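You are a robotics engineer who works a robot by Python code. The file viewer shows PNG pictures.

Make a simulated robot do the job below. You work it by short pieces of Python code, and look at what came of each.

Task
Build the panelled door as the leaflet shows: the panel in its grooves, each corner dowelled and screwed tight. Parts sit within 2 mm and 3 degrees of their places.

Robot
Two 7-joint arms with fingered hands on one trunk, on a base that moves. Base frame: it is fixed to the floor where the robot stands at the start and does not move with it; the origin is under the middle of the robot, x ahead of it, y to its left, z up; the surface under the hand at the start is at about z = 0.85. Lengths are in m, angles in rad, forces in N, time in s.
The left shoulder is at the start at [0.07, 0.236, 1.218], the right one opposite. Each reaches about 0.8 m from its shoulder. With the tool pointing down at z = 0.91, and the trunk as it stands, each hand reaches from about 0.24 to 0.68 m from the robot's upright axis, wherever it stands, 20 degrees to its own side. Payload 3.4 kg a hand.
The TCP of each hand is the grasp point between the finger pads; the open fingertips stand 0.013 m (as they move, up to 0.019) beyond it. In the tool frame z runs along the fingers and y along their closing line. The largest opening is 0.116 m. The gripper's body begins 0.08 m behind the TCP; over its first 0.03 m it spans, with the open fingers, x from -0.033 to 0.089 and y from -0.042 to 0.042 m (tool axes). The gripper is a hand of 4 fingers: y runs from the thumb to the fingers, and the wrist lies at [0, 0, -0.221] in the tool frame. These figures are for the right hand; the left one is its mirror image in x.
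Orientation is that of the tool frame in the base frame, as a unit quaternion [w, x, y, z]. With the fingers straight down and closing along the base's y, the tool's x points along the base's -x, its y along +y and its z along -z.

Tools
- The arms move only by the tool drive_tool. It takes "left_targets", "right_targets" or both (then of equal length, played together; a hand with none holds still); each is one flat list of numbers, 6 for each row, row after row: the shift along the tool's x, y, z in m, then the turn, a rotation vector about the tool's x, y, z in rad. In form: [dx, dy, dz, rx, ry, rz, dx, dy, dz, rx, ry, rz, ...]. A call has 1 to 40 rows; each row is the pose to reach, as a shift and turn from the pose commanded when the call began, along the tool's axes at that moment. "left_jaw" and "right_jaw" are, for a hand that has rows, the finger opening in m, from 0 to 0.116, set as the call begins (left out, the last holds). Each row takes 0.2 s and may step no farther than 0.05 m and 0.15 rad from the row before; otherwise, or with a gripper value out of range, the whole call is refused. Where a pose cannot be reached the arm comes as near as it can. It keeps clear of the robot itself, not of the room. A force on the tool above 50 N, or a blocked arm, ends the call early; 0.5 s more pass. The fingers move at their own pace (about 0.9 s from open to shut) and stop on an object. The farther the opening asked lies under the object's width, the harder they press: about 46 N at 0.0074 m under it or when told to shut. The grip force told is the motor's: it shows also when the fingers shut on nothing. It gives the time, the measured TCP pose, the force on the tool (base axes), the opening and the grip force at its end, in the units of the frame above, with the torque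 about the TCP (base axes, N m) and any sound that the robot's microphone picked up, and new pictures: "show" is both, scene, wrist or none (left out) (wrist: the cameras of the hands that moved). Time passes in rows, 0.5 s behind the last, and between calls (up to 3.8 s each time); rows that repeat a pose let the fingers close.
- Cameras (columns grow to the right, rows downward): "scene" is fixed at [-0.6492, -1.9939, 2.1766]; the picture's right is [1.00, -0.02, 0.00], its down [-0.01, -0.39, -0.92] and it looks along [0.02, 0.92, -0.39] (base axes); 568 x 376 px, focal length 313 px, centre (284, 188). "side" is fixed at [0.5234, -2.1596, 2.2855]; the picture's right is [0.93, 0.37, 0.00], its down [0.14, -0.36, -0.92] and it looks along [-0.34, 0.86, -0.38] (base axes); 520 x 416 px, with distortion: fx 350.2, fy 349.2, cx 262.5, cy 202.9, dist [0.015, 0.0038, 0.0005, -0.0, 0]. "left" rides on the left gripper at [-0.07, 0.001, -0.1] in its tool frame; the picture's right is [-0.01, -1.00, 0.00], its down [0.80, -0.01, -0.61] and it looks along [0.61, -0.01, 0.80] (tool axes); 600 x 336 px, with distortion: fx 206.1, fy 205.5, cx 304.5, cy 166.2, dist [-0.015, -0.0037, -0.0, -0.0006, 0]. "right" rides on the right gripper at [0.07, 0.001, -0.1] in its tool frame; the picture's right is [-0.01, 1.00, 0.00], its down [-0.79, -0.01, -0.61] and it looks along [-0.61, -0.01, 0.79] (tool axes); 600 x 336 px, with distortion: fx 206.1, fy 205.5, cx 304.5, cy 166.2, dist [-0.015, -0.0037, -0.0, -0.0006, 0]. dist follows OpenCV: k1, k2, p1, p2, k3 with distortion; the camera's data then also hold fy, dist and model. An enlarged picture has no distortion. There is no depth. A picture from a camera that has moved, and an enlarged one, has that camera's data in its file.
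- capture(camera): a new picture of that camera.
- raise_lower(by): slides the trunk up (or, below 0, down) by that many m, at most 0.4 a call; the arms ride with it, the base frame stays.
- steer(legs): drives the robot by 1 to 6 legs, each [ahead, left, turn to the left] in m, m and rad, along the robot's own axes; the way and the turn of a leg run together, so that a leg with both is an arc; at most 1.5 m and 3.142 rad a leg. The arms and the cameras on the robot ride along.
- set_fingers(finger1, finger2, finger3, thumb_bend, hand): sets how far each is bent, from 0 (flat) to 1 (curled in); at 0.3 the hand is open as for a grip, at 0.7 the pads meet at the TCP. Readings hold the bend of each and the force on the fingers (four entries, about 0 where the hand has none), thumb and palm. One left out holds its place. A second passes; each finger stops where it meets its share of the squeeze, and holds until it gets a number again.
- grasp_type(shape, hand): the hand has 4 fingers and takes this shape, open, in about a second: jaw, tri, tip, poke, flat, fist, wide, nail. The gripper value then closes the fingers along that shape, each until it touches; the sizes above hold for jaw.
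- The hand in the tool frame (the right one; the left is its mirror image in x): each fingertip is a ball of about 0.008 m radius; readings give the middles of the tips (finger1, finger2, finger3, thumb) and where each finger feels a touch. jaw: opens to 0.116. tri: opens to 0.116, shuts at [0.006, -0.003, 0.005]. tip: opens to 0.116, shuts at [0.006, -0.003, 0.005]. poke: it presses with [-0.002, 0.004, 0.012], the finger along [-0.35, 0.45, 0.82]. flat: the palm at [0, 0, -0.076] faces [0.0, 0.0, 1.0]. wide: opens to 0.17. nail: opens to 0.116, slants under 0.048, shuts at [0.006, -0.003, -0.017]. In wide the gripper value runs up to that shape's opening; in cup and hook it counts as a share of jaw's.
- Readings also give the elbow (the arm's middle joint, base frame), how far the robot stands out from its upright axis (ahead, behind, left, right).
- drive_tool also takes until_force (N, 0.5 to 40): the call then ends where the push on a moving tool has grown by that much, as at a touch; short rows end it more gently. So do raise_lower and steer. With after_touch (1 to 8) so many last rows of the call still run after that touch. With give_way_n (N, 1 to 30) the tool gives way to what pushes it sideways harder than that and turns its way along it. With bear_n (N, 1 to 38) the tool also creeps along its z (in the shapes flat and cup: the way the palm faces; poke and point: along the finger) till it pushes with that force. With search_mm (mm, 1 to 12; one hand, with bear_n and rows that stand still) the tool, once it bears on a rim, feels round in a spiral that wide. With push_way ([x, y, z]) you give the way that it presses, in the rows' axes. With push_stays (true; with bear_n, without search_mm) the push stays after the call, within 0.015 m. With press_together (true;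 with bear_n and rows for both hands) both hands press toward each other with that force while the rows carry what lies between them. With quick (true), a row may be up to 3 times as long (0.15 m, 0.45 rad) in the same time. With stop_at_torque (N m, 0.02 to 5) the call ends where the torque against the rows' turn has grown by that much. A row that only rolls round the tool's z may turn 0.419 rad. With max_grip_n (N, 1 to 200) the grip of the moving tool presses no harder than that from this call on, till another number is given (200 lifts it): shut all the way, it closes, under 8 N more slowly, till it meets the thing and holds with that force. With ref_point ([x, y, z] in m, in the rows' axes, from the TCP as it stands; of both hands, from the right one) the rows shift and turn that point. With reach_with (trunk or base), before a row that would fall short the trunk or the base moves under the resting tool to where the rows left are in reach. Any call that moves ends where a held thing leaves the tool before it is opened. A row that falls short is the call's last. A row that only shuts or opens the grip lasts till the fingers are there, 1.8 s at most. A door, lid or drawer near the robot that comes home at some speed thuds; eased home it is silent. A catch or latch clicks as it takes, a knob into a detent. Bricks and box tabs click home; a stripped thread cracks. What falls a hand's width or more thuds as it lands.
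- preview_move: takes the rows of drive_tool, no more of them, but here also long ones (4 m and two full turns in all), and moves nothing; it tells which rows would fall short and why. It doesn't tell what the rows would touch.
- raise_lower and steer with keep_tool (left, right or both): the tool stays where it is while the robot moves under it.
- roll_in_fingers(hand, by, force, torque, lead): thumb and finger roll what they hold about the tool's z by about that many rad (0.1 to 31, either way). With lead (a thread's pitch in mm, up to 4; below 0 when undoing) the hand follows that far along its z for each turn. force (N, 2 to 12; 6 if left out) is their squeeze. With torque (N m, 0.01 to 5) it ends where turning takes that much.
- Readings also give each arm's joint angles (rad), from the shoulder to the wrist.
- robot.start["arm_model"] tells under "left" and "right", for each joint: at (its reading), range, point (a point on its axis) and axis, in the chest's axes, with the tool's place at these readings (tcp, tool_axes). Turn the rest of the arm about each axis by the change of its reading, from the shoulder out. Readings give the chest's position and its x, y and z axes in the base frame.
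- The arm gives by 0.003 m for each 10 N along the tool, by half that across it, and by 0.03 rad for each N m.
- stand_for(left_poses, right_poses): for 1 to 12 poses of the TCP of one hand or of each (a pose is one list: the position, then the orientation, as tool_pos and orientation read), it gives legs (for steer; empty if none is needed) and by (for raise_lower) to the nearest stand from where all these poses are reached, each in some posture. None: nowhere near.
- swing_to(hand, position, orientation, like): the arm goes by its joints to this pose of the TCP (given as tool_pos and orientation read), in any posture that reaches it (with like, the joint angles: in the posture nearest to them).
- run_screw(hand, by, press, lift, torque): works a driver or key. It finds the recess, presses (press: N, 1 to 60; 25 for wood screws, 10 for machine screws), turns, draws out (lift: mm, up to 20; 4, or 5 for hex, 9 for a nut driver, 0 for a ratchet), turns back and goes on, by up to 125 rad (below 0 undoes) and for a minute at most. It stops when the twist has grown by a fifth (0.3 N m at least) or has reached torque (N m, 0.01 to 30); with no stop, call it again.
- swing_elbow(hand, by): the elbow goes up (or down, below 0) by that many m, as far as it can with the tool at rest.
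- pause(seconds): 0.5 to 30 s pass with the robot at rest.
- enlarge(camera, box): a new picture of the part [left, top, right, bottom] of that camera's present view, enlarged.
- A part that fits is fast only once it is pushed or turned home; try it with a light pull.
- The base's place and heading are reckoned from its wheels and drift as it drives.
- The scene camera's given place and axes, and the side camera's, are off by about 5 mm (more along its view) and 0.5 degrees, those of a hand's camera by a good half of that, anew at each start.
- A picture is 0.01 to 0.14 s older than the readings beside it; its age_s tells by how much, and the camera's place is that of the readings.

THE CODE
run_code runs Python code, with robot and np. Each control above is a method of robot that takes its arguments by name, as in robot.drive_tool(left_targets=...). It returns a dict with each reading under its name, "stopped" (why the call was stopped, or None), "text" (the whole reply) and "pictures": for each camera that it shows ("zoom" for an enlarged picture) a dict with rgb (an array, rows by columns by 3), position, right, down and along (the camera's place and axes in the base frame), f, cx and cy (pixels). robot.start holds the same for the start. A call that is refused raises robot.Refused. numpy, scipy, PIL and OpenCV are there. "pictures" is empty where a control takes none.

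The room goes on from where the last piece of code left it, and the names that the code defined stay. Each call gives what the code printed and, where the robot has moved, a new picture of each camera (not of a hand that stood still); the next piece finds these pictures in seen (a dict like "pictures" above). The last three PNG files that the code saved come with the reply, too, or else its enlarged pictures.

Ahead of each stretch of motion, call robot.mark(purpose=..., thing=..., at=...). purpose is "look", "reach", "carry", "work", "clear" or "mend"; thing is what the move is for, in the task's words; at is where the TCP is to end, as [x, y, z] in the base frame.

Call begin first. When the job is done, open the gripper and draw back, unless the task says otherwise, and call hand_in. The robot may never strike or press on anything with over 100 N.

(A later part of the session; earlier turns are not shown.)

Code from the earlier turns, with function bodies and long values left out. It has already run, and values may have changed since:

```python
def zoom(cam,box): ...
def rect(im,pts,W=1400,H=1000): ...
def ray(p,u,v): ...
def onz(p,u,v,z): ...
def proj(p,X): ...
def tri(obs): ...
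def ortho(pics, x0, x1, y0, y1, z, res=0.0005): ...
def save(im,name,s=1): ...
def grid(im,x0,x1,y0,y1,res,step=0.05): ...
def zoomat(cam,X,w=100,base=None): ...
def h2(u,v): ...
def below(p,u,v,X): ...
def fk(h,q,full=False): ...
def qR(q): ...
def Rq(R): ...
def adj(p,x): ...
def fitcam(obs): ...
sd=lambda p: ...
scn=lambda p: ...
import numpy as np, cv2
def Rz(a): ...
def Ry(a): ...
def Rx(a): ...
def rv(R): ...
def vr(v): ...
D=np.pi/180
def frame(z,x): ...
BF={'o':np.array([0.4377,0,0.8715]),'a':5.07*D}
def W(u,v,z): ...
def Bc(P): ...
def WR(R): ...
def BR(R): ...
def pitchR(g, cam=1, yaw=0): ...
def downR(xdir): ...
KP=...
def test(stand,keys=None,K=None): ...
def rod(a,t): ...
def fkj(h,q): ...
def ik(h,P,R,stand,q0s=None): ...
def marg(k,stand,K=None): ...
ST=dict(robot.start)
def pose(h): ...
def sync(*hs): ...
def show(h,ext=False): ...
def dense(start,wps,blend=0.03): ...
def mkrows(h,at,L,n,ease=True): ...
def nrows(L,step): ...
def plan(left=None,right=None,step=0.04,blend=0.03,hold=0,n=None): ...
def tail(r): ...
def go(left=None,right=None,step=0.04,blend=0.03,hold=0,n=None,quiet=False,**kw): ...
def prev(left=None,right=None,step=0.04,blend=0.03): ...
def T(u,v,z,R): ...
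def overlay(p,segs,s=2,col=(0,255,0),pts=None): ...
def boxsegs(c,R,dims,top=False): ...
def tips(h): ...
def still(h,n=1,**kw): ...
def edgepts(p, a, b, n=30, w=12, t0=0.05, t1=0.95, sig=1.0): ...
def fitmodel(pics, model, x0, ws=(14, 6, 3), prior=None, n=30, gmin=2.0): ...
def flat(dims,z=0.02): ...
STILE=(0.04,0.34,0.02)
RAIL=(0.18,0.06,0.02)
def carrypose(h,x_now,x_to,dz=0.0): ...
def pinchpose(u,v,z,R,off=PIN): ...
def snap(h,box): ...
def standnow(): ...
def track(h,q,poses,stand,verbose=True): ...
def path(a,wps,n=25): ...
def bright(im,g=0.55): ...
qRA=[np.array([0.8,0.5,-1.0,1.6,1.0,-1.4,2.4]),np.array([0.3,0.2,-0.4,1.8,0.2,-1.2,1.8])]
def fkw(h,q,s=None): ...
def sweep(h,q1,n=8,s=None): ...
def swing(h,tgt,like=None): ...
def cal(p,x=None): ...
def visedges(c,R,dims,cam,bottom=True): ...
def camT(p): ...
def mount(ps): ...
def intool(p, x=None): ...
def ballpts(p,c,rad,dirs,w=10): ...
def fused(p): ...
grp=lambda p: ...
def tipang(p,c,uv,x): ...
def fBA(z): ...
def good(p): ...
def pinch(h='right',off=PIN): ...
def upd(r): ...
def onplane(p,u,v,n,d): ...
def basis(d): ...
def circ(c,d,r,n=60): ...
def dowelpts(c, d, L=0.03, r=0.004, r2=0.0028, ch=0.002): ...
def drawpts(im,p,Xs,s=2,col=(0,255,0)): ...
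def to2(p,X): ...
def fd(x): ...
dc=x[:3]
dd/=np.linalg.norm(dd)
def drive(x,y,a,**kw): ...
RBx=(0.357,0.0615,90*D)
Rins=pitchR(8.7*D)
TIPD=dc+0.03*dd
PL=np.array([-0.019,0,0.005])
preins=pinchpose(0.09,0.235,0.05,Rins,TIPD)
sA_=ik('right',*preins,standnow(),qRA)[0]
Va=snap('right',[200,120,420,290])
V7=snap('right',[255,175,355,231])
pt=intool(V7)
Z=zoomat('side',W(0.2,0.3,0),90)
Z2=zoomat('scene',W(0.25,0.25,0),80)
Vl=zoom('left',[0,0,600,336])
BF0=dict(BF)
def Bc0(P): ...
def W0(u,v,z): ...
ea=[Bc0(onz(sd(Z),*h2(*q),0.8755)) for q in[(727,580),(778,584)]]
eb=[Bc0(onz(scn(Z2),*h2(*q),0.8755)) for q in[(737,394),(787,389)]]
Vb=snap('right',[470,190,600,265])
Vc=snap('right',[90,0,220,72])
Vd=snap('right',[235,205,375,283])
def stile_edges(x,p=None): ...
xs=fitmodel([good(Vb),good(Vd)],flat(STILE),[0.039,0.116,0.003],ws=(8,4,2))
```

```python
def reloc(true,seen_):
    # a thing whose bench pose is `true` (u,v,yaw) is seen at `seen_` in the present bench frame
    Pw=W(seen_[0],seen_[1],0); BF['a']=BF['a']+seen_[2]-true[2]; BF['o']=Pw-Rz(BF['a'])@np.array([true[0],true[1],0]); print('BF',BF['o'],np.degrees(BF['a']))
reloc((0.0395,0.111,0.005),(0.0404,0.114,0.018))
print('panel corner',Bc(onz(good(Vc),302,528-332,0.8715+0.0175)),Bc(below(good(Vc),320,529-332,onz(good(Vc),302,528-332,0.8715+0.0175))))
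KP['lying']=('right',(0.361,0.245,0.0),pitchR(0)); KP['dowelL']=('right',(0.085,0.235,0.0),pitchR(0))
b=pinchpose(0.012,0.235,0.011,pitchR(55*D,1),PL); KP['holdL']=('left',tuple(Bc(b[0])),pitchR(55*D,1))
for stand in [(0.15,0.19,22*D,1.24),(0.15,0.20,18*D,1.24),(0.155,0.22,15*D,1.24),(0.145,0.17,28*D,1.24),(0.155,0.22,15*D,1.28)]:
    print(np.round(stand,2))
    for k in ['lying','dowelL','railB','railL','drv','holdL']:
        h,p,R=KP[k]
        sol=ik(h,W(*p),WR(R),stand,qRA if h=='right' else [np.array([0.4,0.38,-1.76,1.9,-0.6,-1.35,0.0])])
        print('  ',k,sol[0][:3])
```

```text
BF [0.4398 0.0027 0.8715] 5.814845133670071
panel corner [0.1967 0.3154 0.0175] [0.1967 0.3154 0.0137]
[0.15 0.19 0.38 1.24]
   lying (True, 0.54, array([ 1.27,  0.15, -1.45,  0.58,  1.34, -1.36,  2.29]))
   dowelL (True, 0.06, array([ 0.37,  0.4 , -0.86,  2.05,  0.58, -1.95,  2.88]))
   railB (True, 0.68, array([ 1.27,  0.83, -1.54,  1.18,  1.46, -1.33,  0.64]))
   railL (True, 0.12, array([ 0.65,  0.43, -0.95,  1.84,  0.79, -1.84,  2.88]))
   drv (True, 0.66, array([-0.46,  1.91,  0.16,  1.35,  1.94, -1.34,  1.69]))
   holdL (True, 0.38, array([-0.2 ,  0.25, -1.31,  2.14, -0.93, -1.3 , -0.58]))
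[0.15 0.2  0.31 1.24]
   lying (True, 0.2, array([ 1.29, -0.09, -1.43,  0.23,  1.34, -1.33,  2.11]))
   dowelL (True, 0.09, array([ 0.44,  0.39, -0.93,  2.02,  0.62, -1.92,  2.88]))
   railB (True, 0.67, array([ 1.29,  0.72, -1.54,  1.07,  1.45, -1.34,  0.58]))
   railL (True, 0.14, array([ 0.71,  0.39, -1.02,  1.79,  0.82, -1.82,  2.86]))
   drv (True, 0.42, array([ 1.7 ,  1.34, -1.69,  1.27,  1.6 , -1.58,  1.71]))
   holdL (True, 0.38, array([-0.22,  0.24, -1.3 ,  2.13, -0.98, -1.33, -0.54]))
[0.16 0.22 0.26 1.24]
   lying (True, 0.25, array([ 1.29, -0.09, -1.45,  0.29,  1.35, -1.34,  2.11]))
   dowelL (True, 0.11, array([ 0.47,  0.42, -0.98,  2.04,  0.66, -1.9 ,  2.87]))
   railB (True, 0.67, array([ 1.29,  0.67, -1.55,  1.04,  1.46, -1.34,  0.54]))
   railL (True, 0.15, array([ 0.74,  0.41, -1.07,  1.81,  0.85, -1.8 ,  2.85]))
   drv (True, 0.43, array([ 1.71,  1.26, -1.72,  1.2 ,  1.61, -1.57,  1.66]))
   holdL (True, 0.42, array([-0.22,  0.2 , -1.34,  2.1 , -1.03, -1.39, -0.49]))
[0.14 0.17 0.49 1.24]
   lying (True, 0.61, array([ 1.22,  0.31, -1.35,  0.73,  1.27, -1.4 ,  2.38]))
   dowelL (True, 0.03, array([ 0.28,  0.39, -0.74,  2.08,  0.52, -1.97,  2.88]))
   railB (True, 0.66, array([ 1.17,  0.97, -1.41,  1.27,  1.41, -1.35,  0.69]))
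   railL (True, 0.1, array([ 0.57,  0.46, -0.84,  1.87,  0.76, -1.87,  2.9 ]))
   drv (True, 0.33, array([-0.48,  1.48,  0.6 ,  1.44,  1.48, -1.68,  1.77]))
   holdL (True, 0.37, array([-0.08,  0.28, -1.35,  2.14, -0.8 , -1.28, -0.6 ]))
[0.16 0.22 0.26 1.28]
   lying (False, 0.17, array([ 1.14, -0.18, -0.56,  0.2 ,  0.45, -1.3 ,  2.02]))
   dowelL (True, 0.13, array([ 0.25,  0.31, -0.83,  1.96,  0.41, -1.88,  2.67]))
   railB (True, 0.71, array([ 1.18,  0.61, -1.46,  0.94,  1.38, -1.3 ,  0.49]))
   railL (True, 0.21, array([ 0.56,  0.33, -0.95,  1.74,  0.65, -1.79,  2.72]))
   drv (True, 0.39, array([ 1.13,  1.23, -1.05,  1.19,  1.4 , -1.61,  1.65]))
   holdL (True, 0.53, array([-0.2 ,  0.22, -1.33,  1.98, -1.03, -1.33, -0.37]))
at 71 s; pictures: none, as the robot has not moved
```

```python
Zs=zoom('side',[420,238,475,305]); Zc=zoom('scene',[455,187,510,243])
for a,b in[((612,28),(432,60)),((795,427),(953,378)),((245,376),(118,435))]:
    X,e=tri([(sd(Zs),*h2(*a)),(scn(Zc),*h2(*b))]); print(Bc0(X),np.round(e,4))
Rb=downR(90*D)
wp=[T(0.25,0.13,0.10,downR(50*D)),T(0.357,0.0615,0.085,Rb)]
r=prev(right=wp)
r=prev(right=wp+[T(0.357,0.0615,0.016,Rb)])
```

```text
[0.5683 0.3251 0.2459] [0.0008 0.0008]
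[ 0.5712 -0.094   0.2453] [0.0005 0.0005]
[ 0.4184  0.3261 -0.012 ] [0.0006 0.0006]
every row is in reach | right fingertips at the last pose, as now bent (base frame): [[0.793, 0.119, 0.974], [0.797, 0.081, 0.974], [0.785, 0.08, 0.974], [0.781, 0.117, 0.974]]
every row is in reach | right fingertips at the last pose, as now bent (base frame): [[0.793, 0.118, 0.905], [0.797, 0.081, 0.905], [0.785, 0.079, 0.905], [0.781, 0.117, 0.905]]
at 71 s; pictures: scene, side, 195_zoom.png, 196_zoom.png
```

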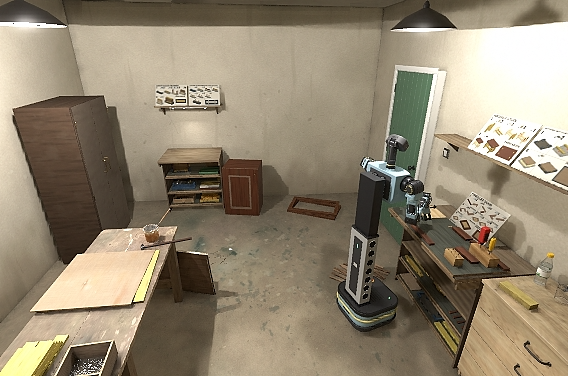

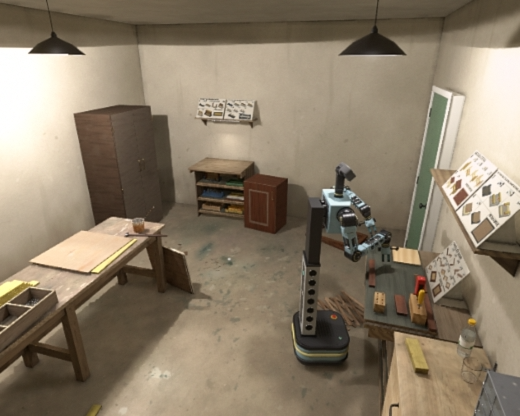

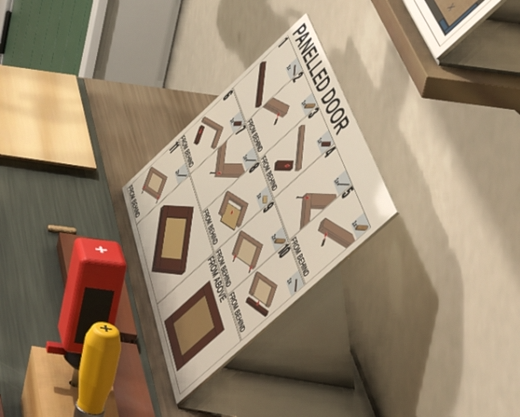

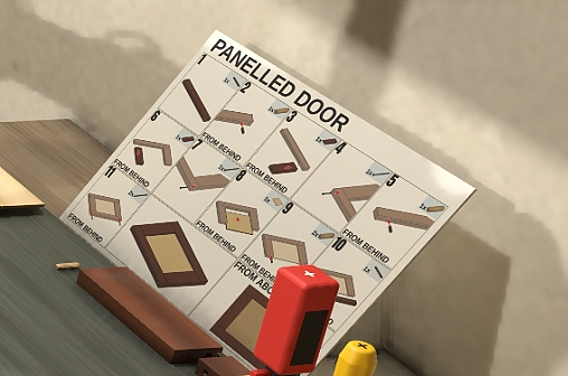

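```python
robot.mark(purpose='reach',thing='first rail',at=list(W(0.357,0.0615,0.016)))
r=go(right=wp,right_jaw=0.08,max_grip_n=12); show('right',1)
Va=snap('right',[150,0,470,260]); xb=fitmodel([good(Va)],flat(RAIL),RBx,ws=(12,5,2)); print(np.degrees(xb[2]))
save(overlay(good(Va),flat(RAIL)(xb),2,pts=[W(0.321,0.183,0.004),W(0.352,0.186,0.004)]),'a.png')
```

```text
right B [0.3578 0.061  0.0851] z [-0.    -0.006 -1.   ] x [ 0.002  1.    -0.006] F [ 0.2 -0.1 -1.1] T [-0.01  0.02  0.01] w 0.0796 gf 0.0 q [ 0.86  0.36 -0.47  0.92  0.58 -1.65  0.42]
   err mm [ 0.8 -0.5  0.1] rot [-0.006  0.    -0.002]
stopped: None | right joints allow a turn about the tool's z of: [2.793, -3.491]
right B [0.3578 0.061  0.0851] z [-0.    -0.006 -1.   ] x [ 0.002  1.    -0.006] F [ 0.2 -0.1 -1.1] T [-0.01  0.02  0.01] w 0.0796 gf 0.0 q [ 0.86  0.36 -0.47  0.92  0.58 -1.65  0.42]
   tips [[0.0192, 0.0476, 0.0056], [-0.0188, 0.0467, 0.006], [-0.0186, -0.0474, 0.0047], [0.019, -0.0476, 0.0051]] bend [0.43, 0.43, 0.43, 0.43] ff [0.0, 0.0, 0.1, 0.0, 0.0, 0.0]
fit [0.3566 0.0642 1.5686] n 79 inl 79 med 0.11
89.8746571801751
at 75 s; pictures: scene, right, side, a.png
```

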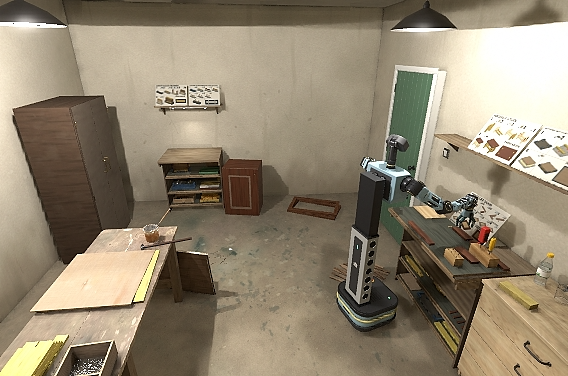

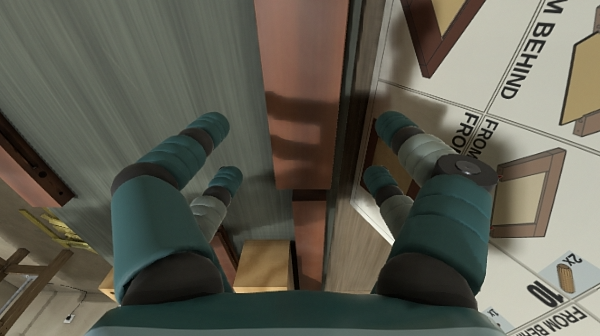

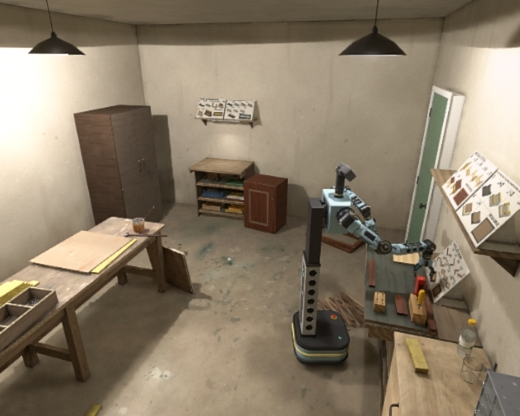

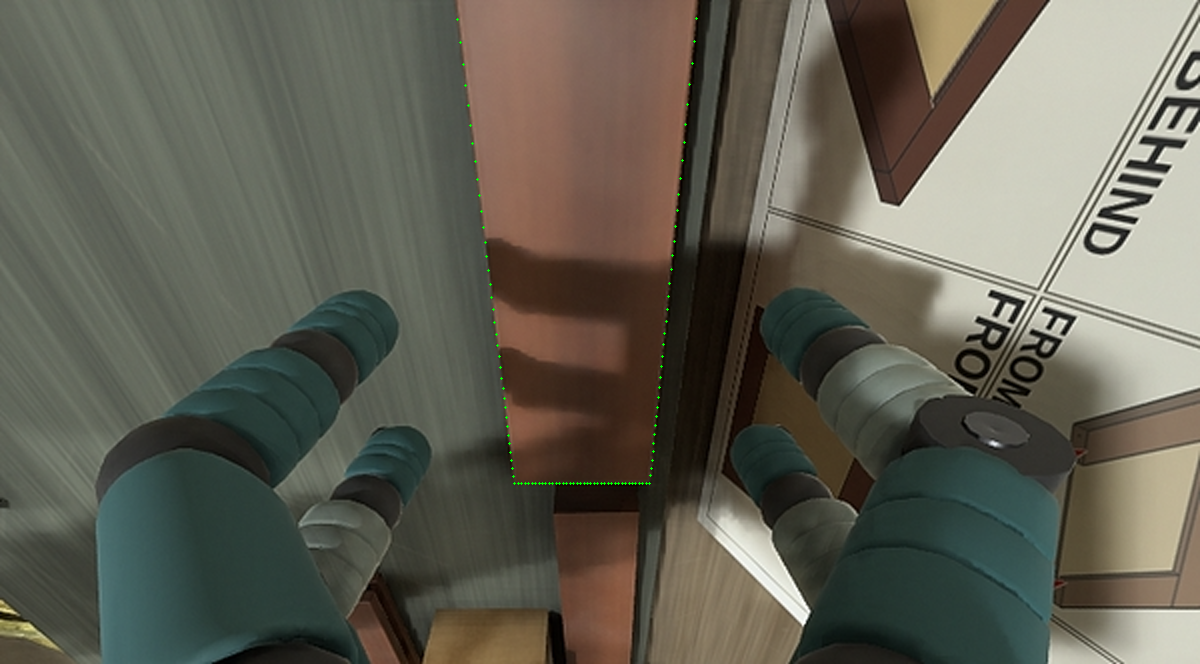

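```python
r=go(right=[T(xb[0],xb[1],0.0155,Rb)],step=0.025)
r=still('right',2,right_jaw=0.0,max_grip_n=12)
robot.mark(purpose='carry',thing='first rail',at=list(W(0.21,0.07,0.0155)))
wp=[T(xb[0],xb[1],0.03,Rb),T(0.27,0.066,0.032,downR(80*D)),T(0.21,0.07,0.03,downR(0)),T(0.21,0.07,0.0155,downR(0))]
r=prev(right=wp,blend=0.012)
if 'right hand would fall short' not in r: r=go(right=wp,blend=0.012); show('right',1)
```

```text
right B [0.354  0.0621 0.0135] z [-0.002 -0.007 -1.   ] x [ 0.002  1.    -0.007] F [ 0.1 -0.8  0.1] T [0.01 0.02 0.01] w 0.0796 gf 0.1 q [ 0.87  0.28 -0.49  0.65  0.55 -1.43  0.35]
   err mm [-2.6 -2.1 -2. ] rot [-0.007  0.002 -0.002]
stopped: None | right joints allow a turn about the tool's z of: [2.793, -3.491]
right B [0.3548 0.063  0.0163] z [-0.002 -0.007 -1.   ] x [ 0.002  1.    -0.007] F [1.5 0.6 2.7] T [-0.07  0.12  0.02] w 0.0494 gf 7.5 q [ 0.87  0.28 -0.49  0.65  0.55 -1.43  0.35]
   tips [[0.0191, 0.0295, -0.011], [-0.0182, 0.029, -0.0116], [-0.0192, -0.0297, -0.0116], [0.0197, -0.0259, -0.0139]] bend [0.57, 0.57, 0.56, 0.48] ff [3.1, 3.3, 6.1, 0.0, 0.1, 0.1]
stopped: None | right joints allow a turn about the tool's z of: [2.793, -3.491]
every row is in reach | right fingertips at the last pose, as now bent (base frame): [[0.664, 0.066, 0.897], [0.626, 0.062, 0.897], [0.62, 0.121, 0.897], [0.658, 0.121, 0.9]]
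right B [0.2092 0.0677 0.0151] z [-0.    -0.004 -1.   ] x [ 1.    -0.001 -0.   ] F [ 0.6 -0.3  0. ] T [ 0.01  0.02 -0.01] w 0.0001 gf 11.5 q [ 0.2   0.23 -0.15  1.62  0.26 -1.78  2.03]
   err mm [-0.8 -2.3 -0.4] rot [-0.004  0.    -0.001]
stopped: None | right joints allow a turn about the tool's z of: [1.222, -5.585]
right B [0.2092 0.0677 0.0151] z [-0.    -0.004 -1.   ] x [ 1.    -0.001 -0.   ] F [ 0.6 -0.3  0. ] T [ 0.01  0.02 -0.01] w 0.0001 gf 11.5 q [ 0.2   0.23 -0.15  1.62  0.26 -1.78  2.03]
   tips [[0.0186, 0.0045, -0.0182], [-0.0194, 0.0052, -0.0172], [-0.0186, -0.005, -0.0174], [0.0187, -0.0059, -0.0173]] bend [0.77, 0.77, 0.77, 0.54] ff [0.1, 0.1, 0.0, 0.1, 0.0, 0.0]
at 82 s; pictures: scene, right, side
```

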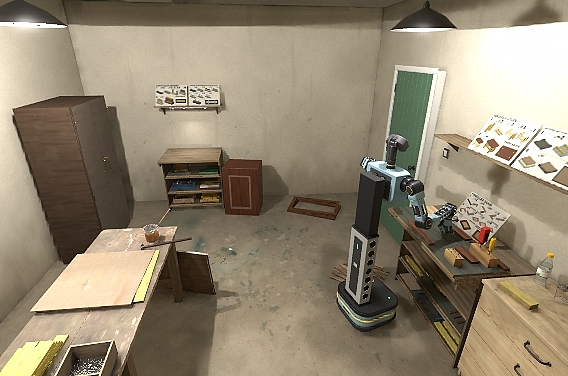

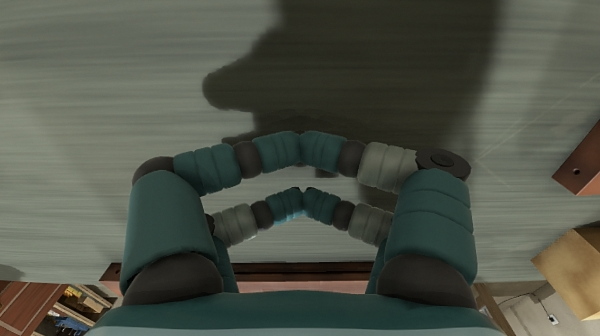

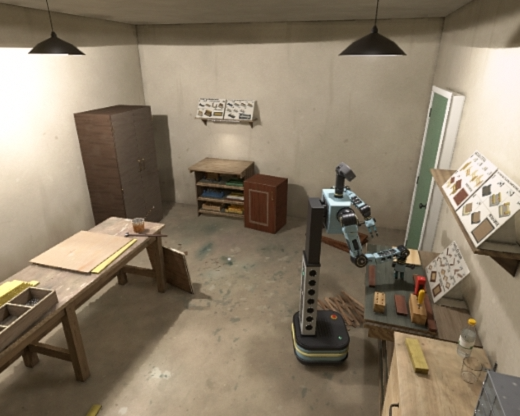

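```python
Z2=zoomat('scene',W0(0.3,0.08,0),60); save(overlay(scn(Z2),boxsegs(W0(0.357,0.0625,0.01),Rz(BF0['a']+90*D),RAIL,top=True),2),'a.png')
```

```text
at 82 s; pictures: a.png
```

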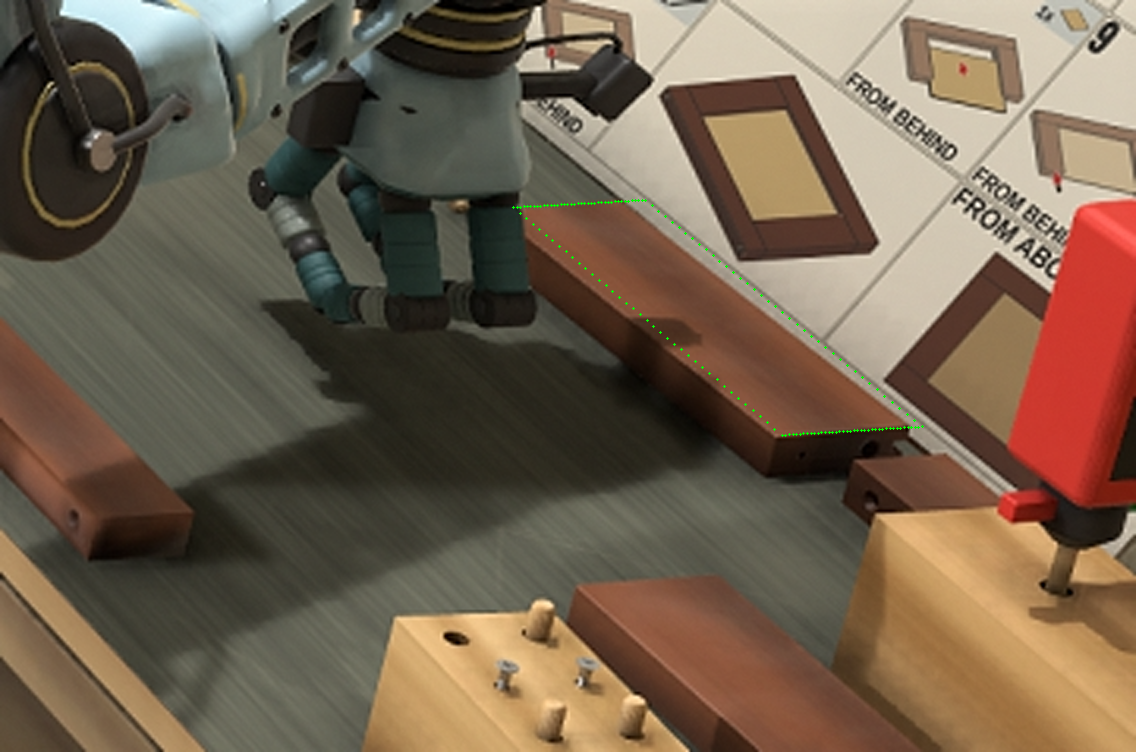

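```python
robot.mark(purpose='mend',thing='first rail',at=list(W(0.353,0.063,0.016)))
r=go(right=[T(0.26,0.066,0.06,downR(35*D)),T(0.353,0.063,0.07,Rb)],right_jaw=0.10)
r=upd(robot.grasp_type(shape='jaw',hand='right'))
Va=snap('right',[150,0,470,260]); xb=fitmodel([good(Va)],flat(RAIL),[0.353,0.064,90*D],ws=(16,6,2)); print(np.degrees(xb[2]))
save(overlay(good(Va),flat(RAIL)(xb),1),'a.png')
```

```text
right B [0.3545 0.061  0.0698] z [-0.003  0.    -1.   ] x [0.002 1.    0.   ] F [ 0.3  0.6 -0.1] T [ 0.01  0.02 -0.03] w 0.1006 gf 0.0 q [ 0.85  0.35 -0.47  0.88  0.58 -1.61  0.41]
   err mm [ 1.5 -2.  -0.2] rot [ 0.     0.003 -0.002]
stopped: None | right joints allow a turn about the tool's z of: [2.793, -3.491]
fit [0.3486 0.063  1.6119] n 80 inl 80 med 0.23
92.35379068425989
at 86 s; pictures: scene, right, side, a.png
```

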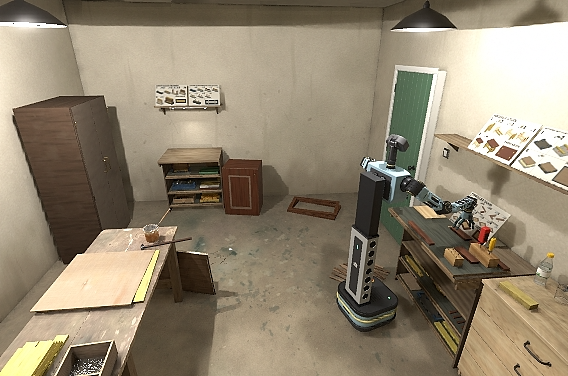

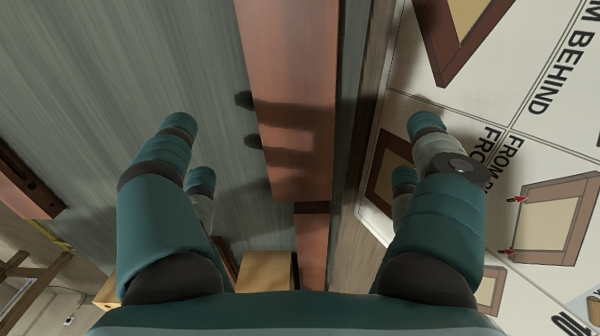

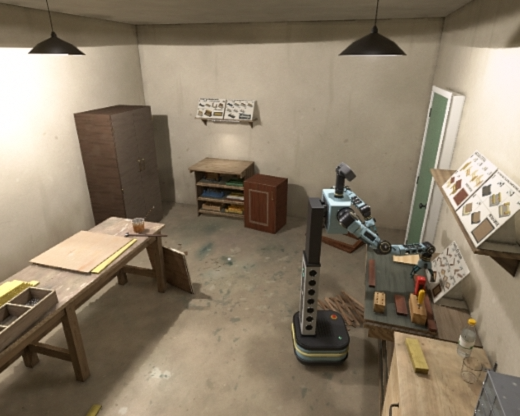

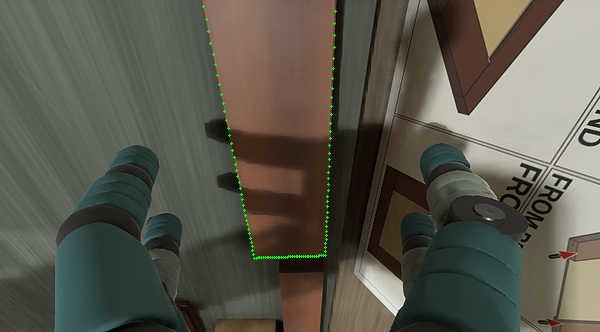

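```python
def held(h,fmin=5,w=None):
    ff=np.array(ST[h+'_finger forces'])[[0,1,2,4]]; ok=(ff>fmin).all() and (w is None or abs(ST[h+'_grip_width']-w)<0.005); print('held',ok,ff,ST[h+'_grip_width']); return ok
Rb=downR(xb[2])
robot.mark(purpose='reach',thing='first rail',at=list(W(xb[0],xb[1],0.016)))
r=go(right=[T(xb[0]+0.001,xb[1],0.016,Rb)],step=0.018,right_jaw=0.076)
r=still('right',2,right_jaw=0.0,max_grip_n=12)
if held('right',w=0.055):
    robot.mark(purpose='carry',thing='first rail',at=list(W(0.21,0.07,0.0155)))
    wp=[T(xb[0],xb[1],0.03,Rb),T(0.27,0.066,0.032,downR(80*D)),T(0.21,0.07,0.03,downR(0)),T(0.21,0.07,0.0155,downR(0))]
    r=go(right=wp,blend=0.012); show('right',1)
```

```text
right B [0.3488 0.0621 0.0135] z [-0.002 -0.004 -1.   ] x [-0.039  0.999 -0.004] F [-0.4 -0.6 -0.7] T [ 0.02  0.02 -0.01] w 0.0777 gf 0.0 q [ 0.83  0.3  -0.49  0.71  0.56 -1.45  0.33]
   err mm [-0.8 -0.9 -2.5] rot [-0.004  0.002 -0.002]
stopped: None | right joints allow a turn about the tool's z of: [2.793, -3.316]
right B [0.3491 0.0616 0.0155] z [-0.    -0.003 -1.   ] x [-0.036  0.999 -0.003] F [-1.   0.8  0.9] T [0.02 0.03 0.  ] w 0.054 gf 11.8 q [ 0.83  0.3  -0.49  0.72  0.56 -1.45  0.33]
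   tips [[0.0192, 0.0353, 0.0038], [-0.019, 0.0361, 0.0035], [-0.0191, -0.035, 0.0058], [0.019, -0.0349, 0.0043]] bend [0.51, 0.51, 0.52, 0.51] ff [10.7, 10.6, 10.2, 0.0, 10.3, 0.0]
stopped: None | right joints allow a turn about the tool's z of: [2.793, -3.491]
held True [10.7 10.6 10.2 10.3] 0.054
right B [0.2107 0.0689 0.0134] z [ 0.     0.002 -1.   ] x [1.    0.001 0.   ] F [-0.7 -1.3  0.8] T [ 0.06 -0.02 -0.01] w 0.0538 gf 11.9 q [ 0.2   0.22 -0.14  1.61  0.25 -1.78  2.02]
   err mm [ 0.7 -1.1 -2.1] rot [ 0.002 -0.     0.001]
stopped: None | right joints allow a turn about the tool's z of: [1.222, -5.585]
right B [0.2107 0.0689 0.0134] z [ 0.     0.002 -1.   ] x [1.    0.001 0.   ] F [-0.7 -1.3  0.8] T [ 0.06 -0.02 -0.01] w 0.0538 gf 11.9 q [ 0.2   0.22 -0.14  1.61  0.25 -1.78  2.02]
   tips [[0.0192, 0.0353, 0.0038], [-0.019, 0.0361, 0.0035], [-0.0191, -0.035, 0.0058], [0.019, -0.0349, 0.0043]] bend [0.51, 0.51, 0.52, 0.51] ff [11.0, 11.1, 10.2, 0.0, 10.1, 0.1]
at 95 s; pictures: scene, right, side
```

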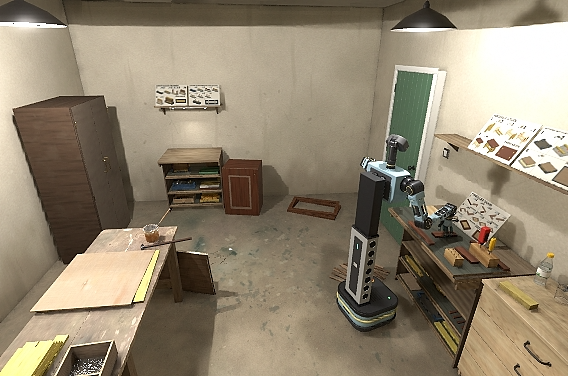

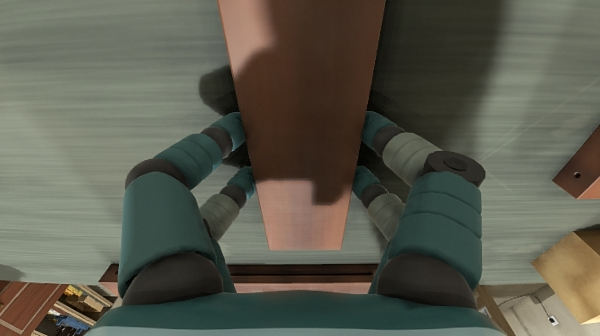

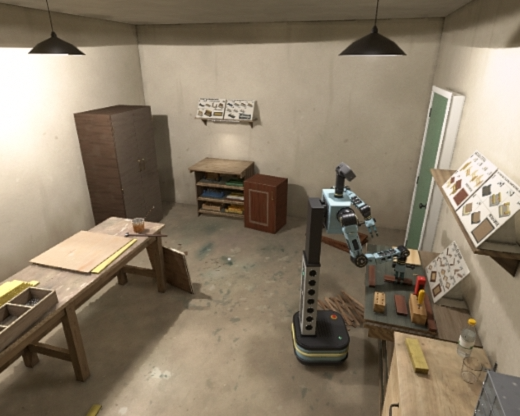

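```python
Vh1=snap('right',[520,120,600,205]); Vh2=snap('right',[90,250,190,306]); Vh3=snap('right',[300,245,400,301]); Vr=snap('right',[150,0,470,270])
xrB=fitmodel([good(Vr)],flat(RAIL),[0.21,0.069,0],ws=(10,4,2),prior=[0.02,0.02,0.1])
save(np.vstack([np.hstack([bright(Vh1),bright(Vh2)]),np.hstack([bright(Vh3),overlay(good(Vr),flat(RAIL)(xrB),1)])]),'a.png')
robot.mark(purpose='clear',thing='first rail',at=list(W(0.21,0.07,0.06)))
r=still('right',1,right_jaw=0.074)
robot.mark(purpose='mend',thing='first dowel',at=list(W(0.358,0.185,0.0)))
wp=[T(0.21,0.069,0.06,downR(0)),T(0.345,0.185,0.15,downR(5*D))]
r=prev(right=wp)
if 'right hand would fall short' not in r:
    r=go(right=wp); r=upd(robot.raise_lower(by=-0.095)); sync(); show('right'); show('left'); print(ST['chest position'])
    r=upd(robot.grasp_type(shape='nail',hand='right'))
    Vd=snap('right',[255,70,355,170]); save(overlay(good(Vd),[],2,pts=[W(0.321,0.183,0.004),W(0.352,0.186,0.004)]),'b.png')
```

```text
fit [ 0.2136  0.0684 -0.0025] n 65 inl 60 med 0.15
right B [0.2107 0.0688 0.0139] z [ 0.     0.002 -1.   ] x [1.    0.001 0.   ] F [-0.2  0.5 -0.1] T [-0.01 -0.03  0.04] w 0.0724 gf 0.1 q [ 0.2   0.22 -0.14  1.61  0.25 -1.78  2.02]
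   tips [[0.0193, 0.045, 0.0039], [-0.0186, 0.0444, 0.0054], [-0.0189, -0.0445, 0.0053], [0.0185, -0.045, 0.0041]] bend [0.45, 0.44, 0.45, 0.45] ff [0.0, 0.0, 0.0, 0.0, 0.0, 0.0]
stopped: None | right joints allow a turn about the tool's z of: [1.222, -5.585]
every row is in reach | right fingertips at the last pose, as now bent (base frame): [[0.792, 0.18, 1.017], [0.754, 0.173, 1.016], [0.738, 0.261, 1.016], [0.775, 0.268, 1.017]]
right B [0.3468 0.1836 0.1478] z [ 0.     0.002 -1.   ] x [0.996 0.085 0.   ] F [ 0.  -0.6  0.1] T [ 0.01 -0.02  0.  ] w 0.0728 gf 0.0 q [ 1.    0.   -0.24  0.81  0.21 -1.78  1.96]
   err mm [ 1.8 -1.4 -2.2] rot [ 0.002 -0.    -0.003]
stopped: None | right joints allow a turn about the tool's z of: [1.222, -5.236]
right B [0.3468 0.1826 0.0532] z [ 0.002  0.002 -1.   ] x [0.996 0.085 0.002] F [ 0.3 -0.  -0.7] T [-0.01  0.01  0.  ] w 0.0728 gf 0.1 q [ 1.    0.01 -0.26  0.81  0.23 -1.78  1.96]
left B [0.0344 0.4656 0.0573] z [ 0.418  0.071 -0.906] x [0.893 0.153 0.424] F [-0.  -0.1  0.8] T [-0.04 -0.02 -0.01] w 0.052 gf 0.2 q [ 1.16  1.14 -1.58  2.41  0.74 -1.3  -0.31]
[0.129, 0.1528, 1.2347]
at 106 s; pictures: scene, right, left, side, a.png, b.png
```

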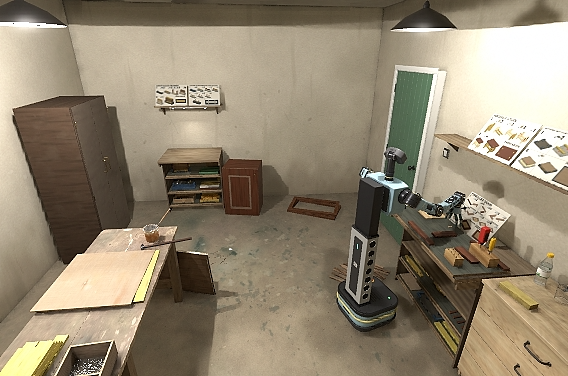

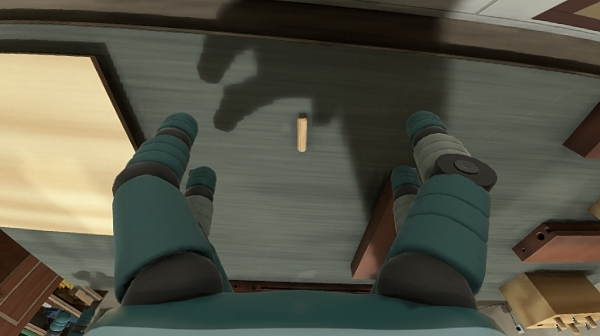

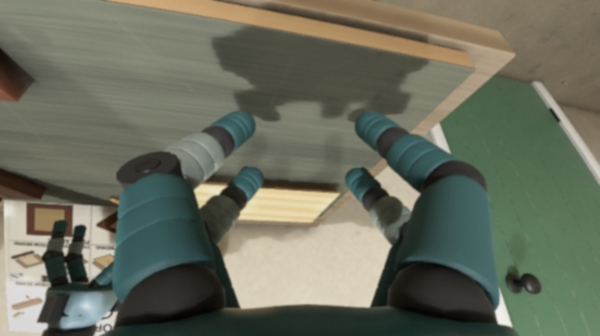

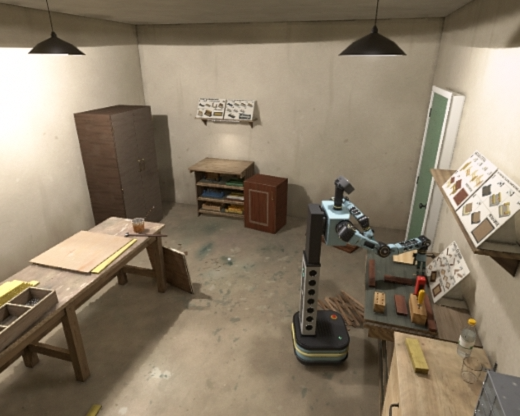

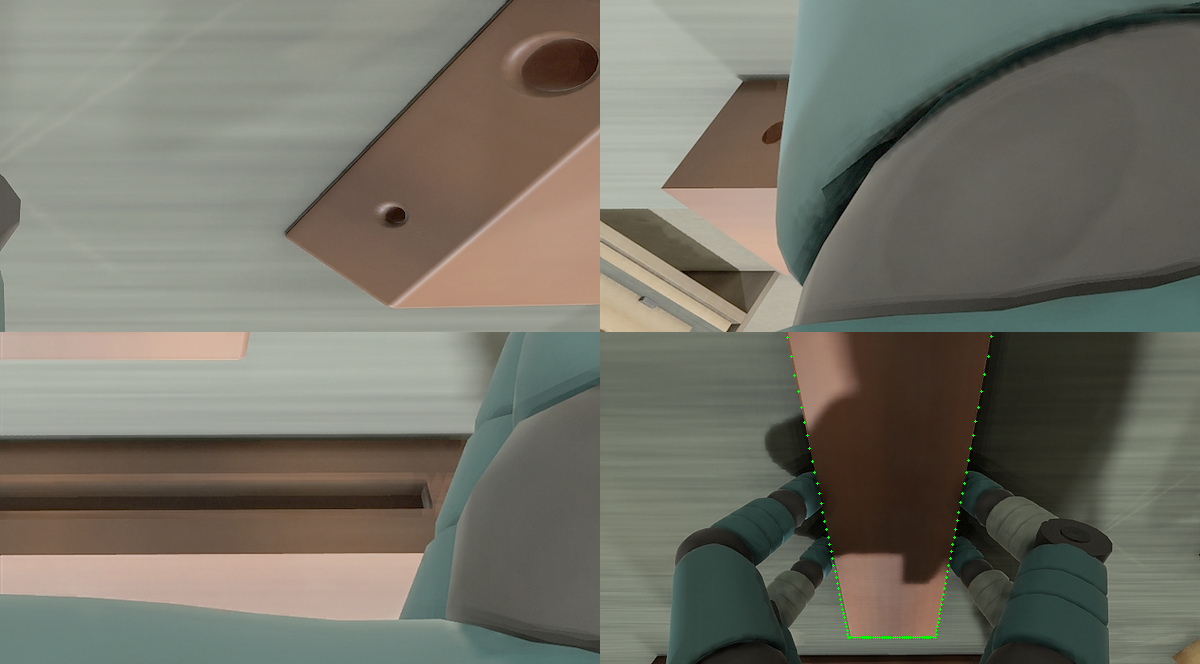

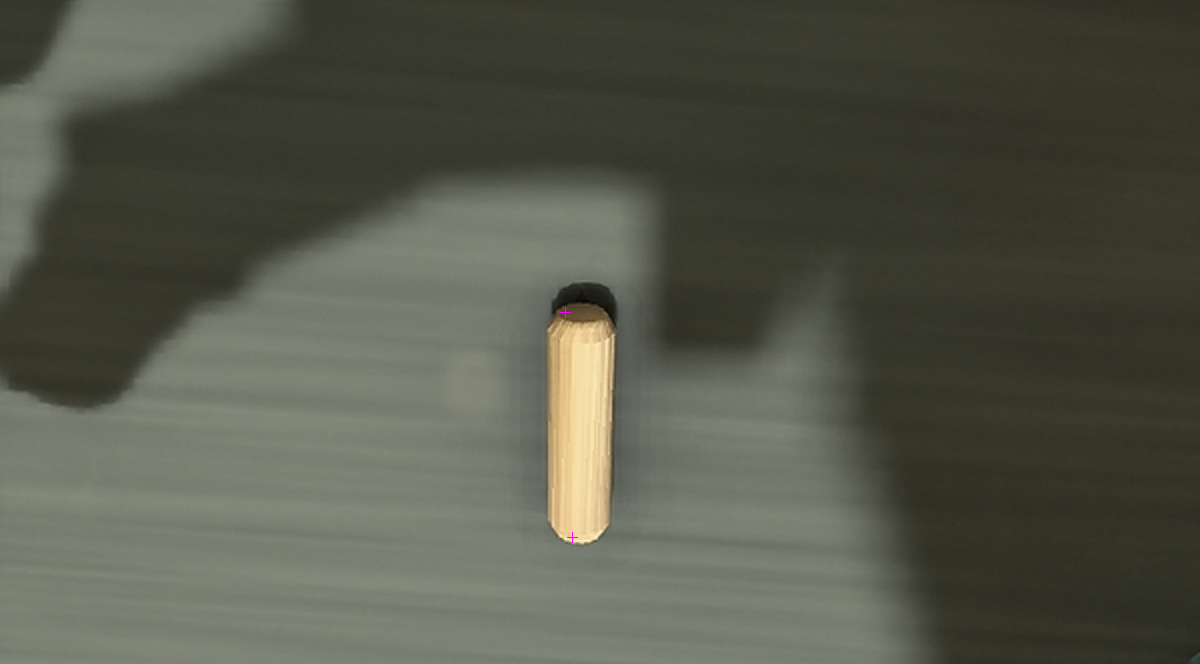

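```python
g=good(Vd); e1=Bc(onz(g,*h2(583,313),0.8755)); e2=Bc(onz(g,*h2(579,530),0.8755)); print(e1,e2,np.linalg.norm(e1-e2),np.degrees(np.arctan2(*(e1-e2)[1::-1])))
g=good(Vh1); c1=onz(g,391,306,0.8915); c2=onz(g,599,131,0.8915); t=(c2-c1)/np.linalg.norm(c2-c1); nrm=np.cross(t,[0,0,1])
for q in[(285,234),(395,216),(560,65),(521,68),(598,61),(572,38),(545,91)]:
    X=onplane(g,*q,nrm,c1@nrm); print('railA end',q,round((X-c1)@t,4),round(X[2]-c1[2],4))
g=good(Vh3); c1=onz(g,200,554-332,0.8915); c2=onz(g,400,553-332,0.8915); t=(c2-c1)/np.linalg.norm(c2-c1); nrm=np.cross(t,[0,0,1]); print(Bc(c1),Bc(c2))
for q in[(200,436),(200,473),(200,509),(432,490)]:
    X=onplane(g,q[0],q[1]-332,nrm,c1@nrm); print('stile groove',q,Bc(X))
g=good(Vb); 
for q in[(444,88),(417,82),(472,94),(584,85)]:
    print('stile holes',q,Bc(onplane(g,*q,nrm,c1@nrm)))
r=prev(right=[T(0.36,0.185,0.0,downR(5*D)),T(0.085,0.235,0.0,downR(0))])
bs=pinchpose(0.012,0.235,0.011,pitchR(55*D,1),PL)
wpL=[pinchpose(-0.02,0.40,0.05,pitchR(40*D,1,5*D),PL),pinchpose(-0.015,0.25,0.025,pitchR(55*D,1),PL),bs]
r=prev(left=wpL)
```

```text
[0.3521 0.1839 0.004 ] [0.3222 0.1822 0.004 ] 0.029961594684024567 3.2334219002828033
railA end (285, 234) 0.0001 -0.0191
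railA end (395, 216) 0.0131 -0.0092
railA end (560, 65) 0.0432 -0.009
railA end (521, 68) 0.0409 -0.0121
railA end (598, 61) 0.0454 -0.0063
railA end (572, 38) 0.047 -0.0105
railA end (545, 91) 0.0393 -0.0079
[0.0608 0.0391 0.02  ] [0.0612 0.0041 0.02  ]
stile groove (200, 436) [ 0.0608  0.0368 -0.0011]
stile groove (200, 473) [0.0608 0.0376 0.0059]
stile groove (200, 509) [0.0608 0.0383 0.0123]
stile groove (432, 490) [ 0.0613 -0.0044  0.0092]
stile holes (444, 88) [ 0.0614 -0.0143  0.011 ]
stile holes (417, 82) [ 0.0614 -0.0108  0.0089]
stile holes (472, 94) [ 0.0614 -0.018   0.013 ]
stile holes (584, 85) [ 0.0617 -0.0447  0.0108]
every row is in reach | right fingertips at the last pose, as now bent (base frame): [[0.526, 0.183, 0.867], [0.488, 0.178, 0.867], [0.475, 0.308, 0.866], [0.513, 0.313, 0.867]]
left hand would fall short: row 2, 3, 4, 5, 6, 7 (row 2: joint 4 at its end (1 is at the shoulder); short by 0.006 m and 0.017 rad; another posture of the arm reaches the last pose; with reach_with the robot looks for a place from which the rows are in reach) | left fingertips at the last pose, as now bent (base frame): [[0.433, 0.204, 0.88], [0.454, 0.206, 0.911], [0.447, 0.274, 0.911], [0.426, 0.272, 0.88]]
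at 106 s; pictures: scene, side
```

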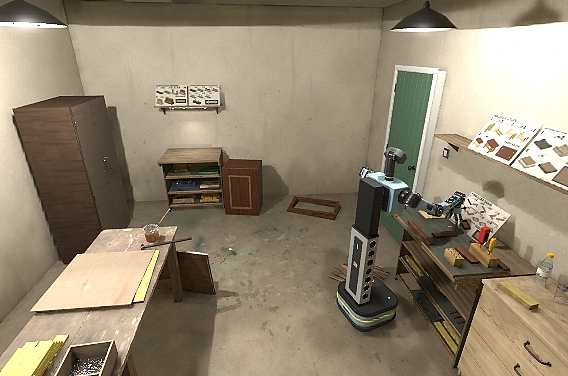

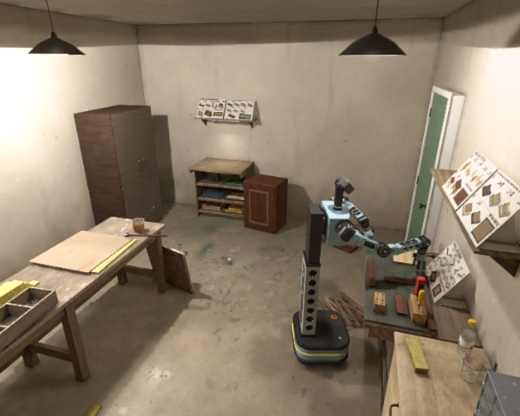

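```python
VH=0.237
bs=pinchpose(0.0115,VH,0.012,pitchR(55*D,1),PL)
wpL=[pinchpose(0.01,0.33,0.05,pitchR(25*D,1,3*D),PL),pinchpose(-0.008,0.25,0.03,pitchR(45*D,1),PL),pinchpose(-0.004,VH,0.014,pitchR(55*D,1),PL),bs]
r=prev(left=wpL,blend=0.012)
if 'left hand would fall short' not in r:
    robot.mark(purpose='reach',thing='first stile',at=list(bs[0]))
    r=go(left=wpL,blend=0.012,step=0.03,left_jaw=0.03); show('left',1); print(pinch('left',PL),ST.get('left_touch'))
    Z=zoomat('side',W0(0.03,0.23,0.03),45); save(Z,'a.png',2)
```

```text
left hand would fall short: row 8, 9, 10, 11 (row 8: the arm would meet the robot's body; short by 0.01 m and 0.052 rad; another posture of the arm reaches the last pose; with reach_with the robot looks for a place from which the rows are in reach) | left fingertips at the last pose, as now bent (base frame): [[0.432, 0.206, 0.881], [0.454, 0.208, 0.912], [0.447, 0.276, 0.912], [0.425, 0.273, 0.881]]
at 106 s; pictures: scene, side
```

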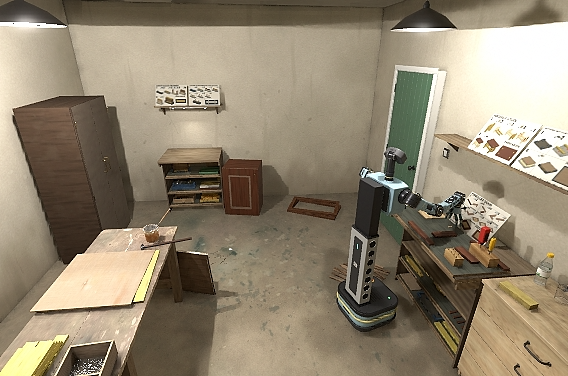

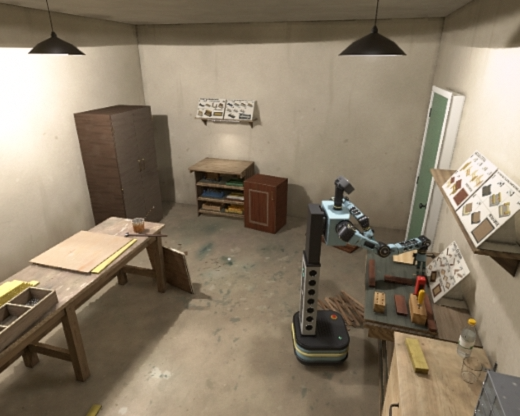

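```python
for al in (45,40,35):
    bs=pinchpose(0.0115,VH,0.012,pitchR(al*D,1),PL)
    wpL=[pinchpose(0.005,0.33,0.05,pitchR(25*D,1,3*D),PL),pinchpose(0.0,0.245,0.032,pitchR((al-3)*D,1),PL),pinchpose(0.003,VH,0.013,pitchR(al*D,1),PL),bs]
    r=prev(left=wpL,right=[T(0.085,VH,0.0,downR(0))],blend=0.01)
    if 'left hand would fall short' not in r and 'right hand would fall short' not in r: break
print(al)
```

```text
every row is in reach | left fingertips at the last pose, as now bent (base frame): [[0.432, 0.206, 0.881], [0.459, 0.208, 0.908], [0.452, 0.276, 0.908], [0.425, 0.273, 0.881]] | right fingertips at the last pose, as now bent (base frame): [[0.526, 0.185, 0.867], [0.488, 0.18, 0.867], [0.475, 0.31, 0.866], [0.513, 0.315, 0.867]]
45
at 106 s; pictures: scene, side
```

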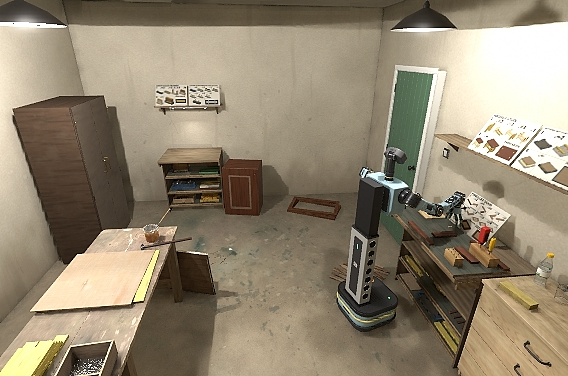

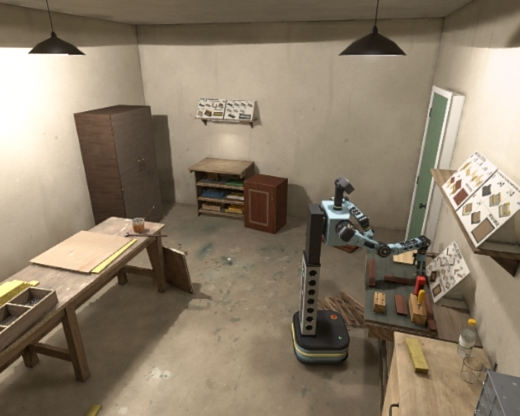

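```python
ya=3.2*D; dirD=np.array([np.cos(ya),np.sin(ya),0]); pp=e1-0.012*dirD
PNL=np.array([-0.019,0,-0.0075]); Rd=downR(ya)
robot.mark(purpose='reach',thing='first stile and dowel',at=list(pinchpose(pp[0],pp[1],0.0,Rd,PNL)[0]))
r=go(left=wpL,right=[pinchpose(pp[0],pp[1],0.014,Rd,PNL)],blend=0.01,step=0.028,left_jaw=0.03,right_jaw=0.018); show('left',1); print(pinch('left',PL),ST.get('left_touch')); show('right',1); print(pinch('right',PNL),pp)
Vd=snap('right',[255,145,355,215]); save(overlay(good(Vd),[(W(*e1),W(*e2))],2,pts=tips('right')),'b.png')
Z=zoomat('side',W0(0.03,0.23,0.03),45); save(Z,'a.png',1)
```

```text
left B [0.0238 0.2379 0.0267] z [ 0.707  0.002 -0.708] x [0.708 0.002 0.707] F [-0.4 -0.4 -1.3] T [-0.02  0.02  0.  ] w 0.0298 gf 0.0 q [ 1.02  0.28 -1.92  2.23  0.07 -1.69  0.16]
   err mm [ 2.4  0.9 -2.3] rot [0.    0.001 0.003]
right B [0.3591 0.1834 0.006 ] z [ 0.002 -0.004 -1.   ] x [0.998 0.057 0.002] F [ 0.8  0.  -0.1] T [-0.01 -0.01  0.  ] w 0.0176 gf 0.1 q [ 1.09 -0.03 -0.26  0.5   0.22 -1.56  1.95]
   err mm [ 0.  -0.9 -0.5] rot [-0.004 -0.002  0.001]
stopped: None | left joints allow a turn about the tool's z of: [3.142, -4.189] | right joints allow a turn about the tool's z of: [1.047, -5.061]
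left B [0.0238 0.2379 0.0267] z [ 0.707  0.002 -0.708] x [0.708 0.002 0.707] F [-0.4 -0.4 -1.3] T [-0.02  0.02  0.  ] w 0.0298 gf 0.0 q [ 1.02  0.28 -1.92  2.23  0.07 -1.69  0.16]
   tips [[-0.0182, 0.0228, 0.0054], [0.019, 0.0227, 0.0052], [0.019, -0.0232, 0.005], [-0.0187, -0.0222, 0.0034]] bend [0.6, 0.6, 0.6, 0.6] ff [0.3, 0.0, 0.1, 0.0, 0.1, 0.0]
[0.0139 0.2379 0.0097] None
right B [0.3591 0.1834 0.006 ] z [ 0.002 -0.004 -1.   ] x [0.998 0.057 0.002] F [ 0.8  0.  -0.1] T [-0.01 -0.01  0.  ] w 0.0176 gf 0.1 q [ 1.09 -0.03 -0.26  0.5   0.22 -1.56  1.95]
   tips [[0.0198, 0.0165, -0.017], [-0.0195, 0.0176, -0.0169], [-0.0194, -0.0172, -0.0178], [0.0189, -0.0171, -0.0171]] bend [0.69, 0.69, 0.69, 0.48] ff [0.1, 0.0, 0.0, 0.0, 0.1, 0.0]
[0.3401 0.1823 0.0135] [0.3401 0.1832 0.004 ]
at 110 s; pictures: scene, right, left, side, b.png, a.png
```

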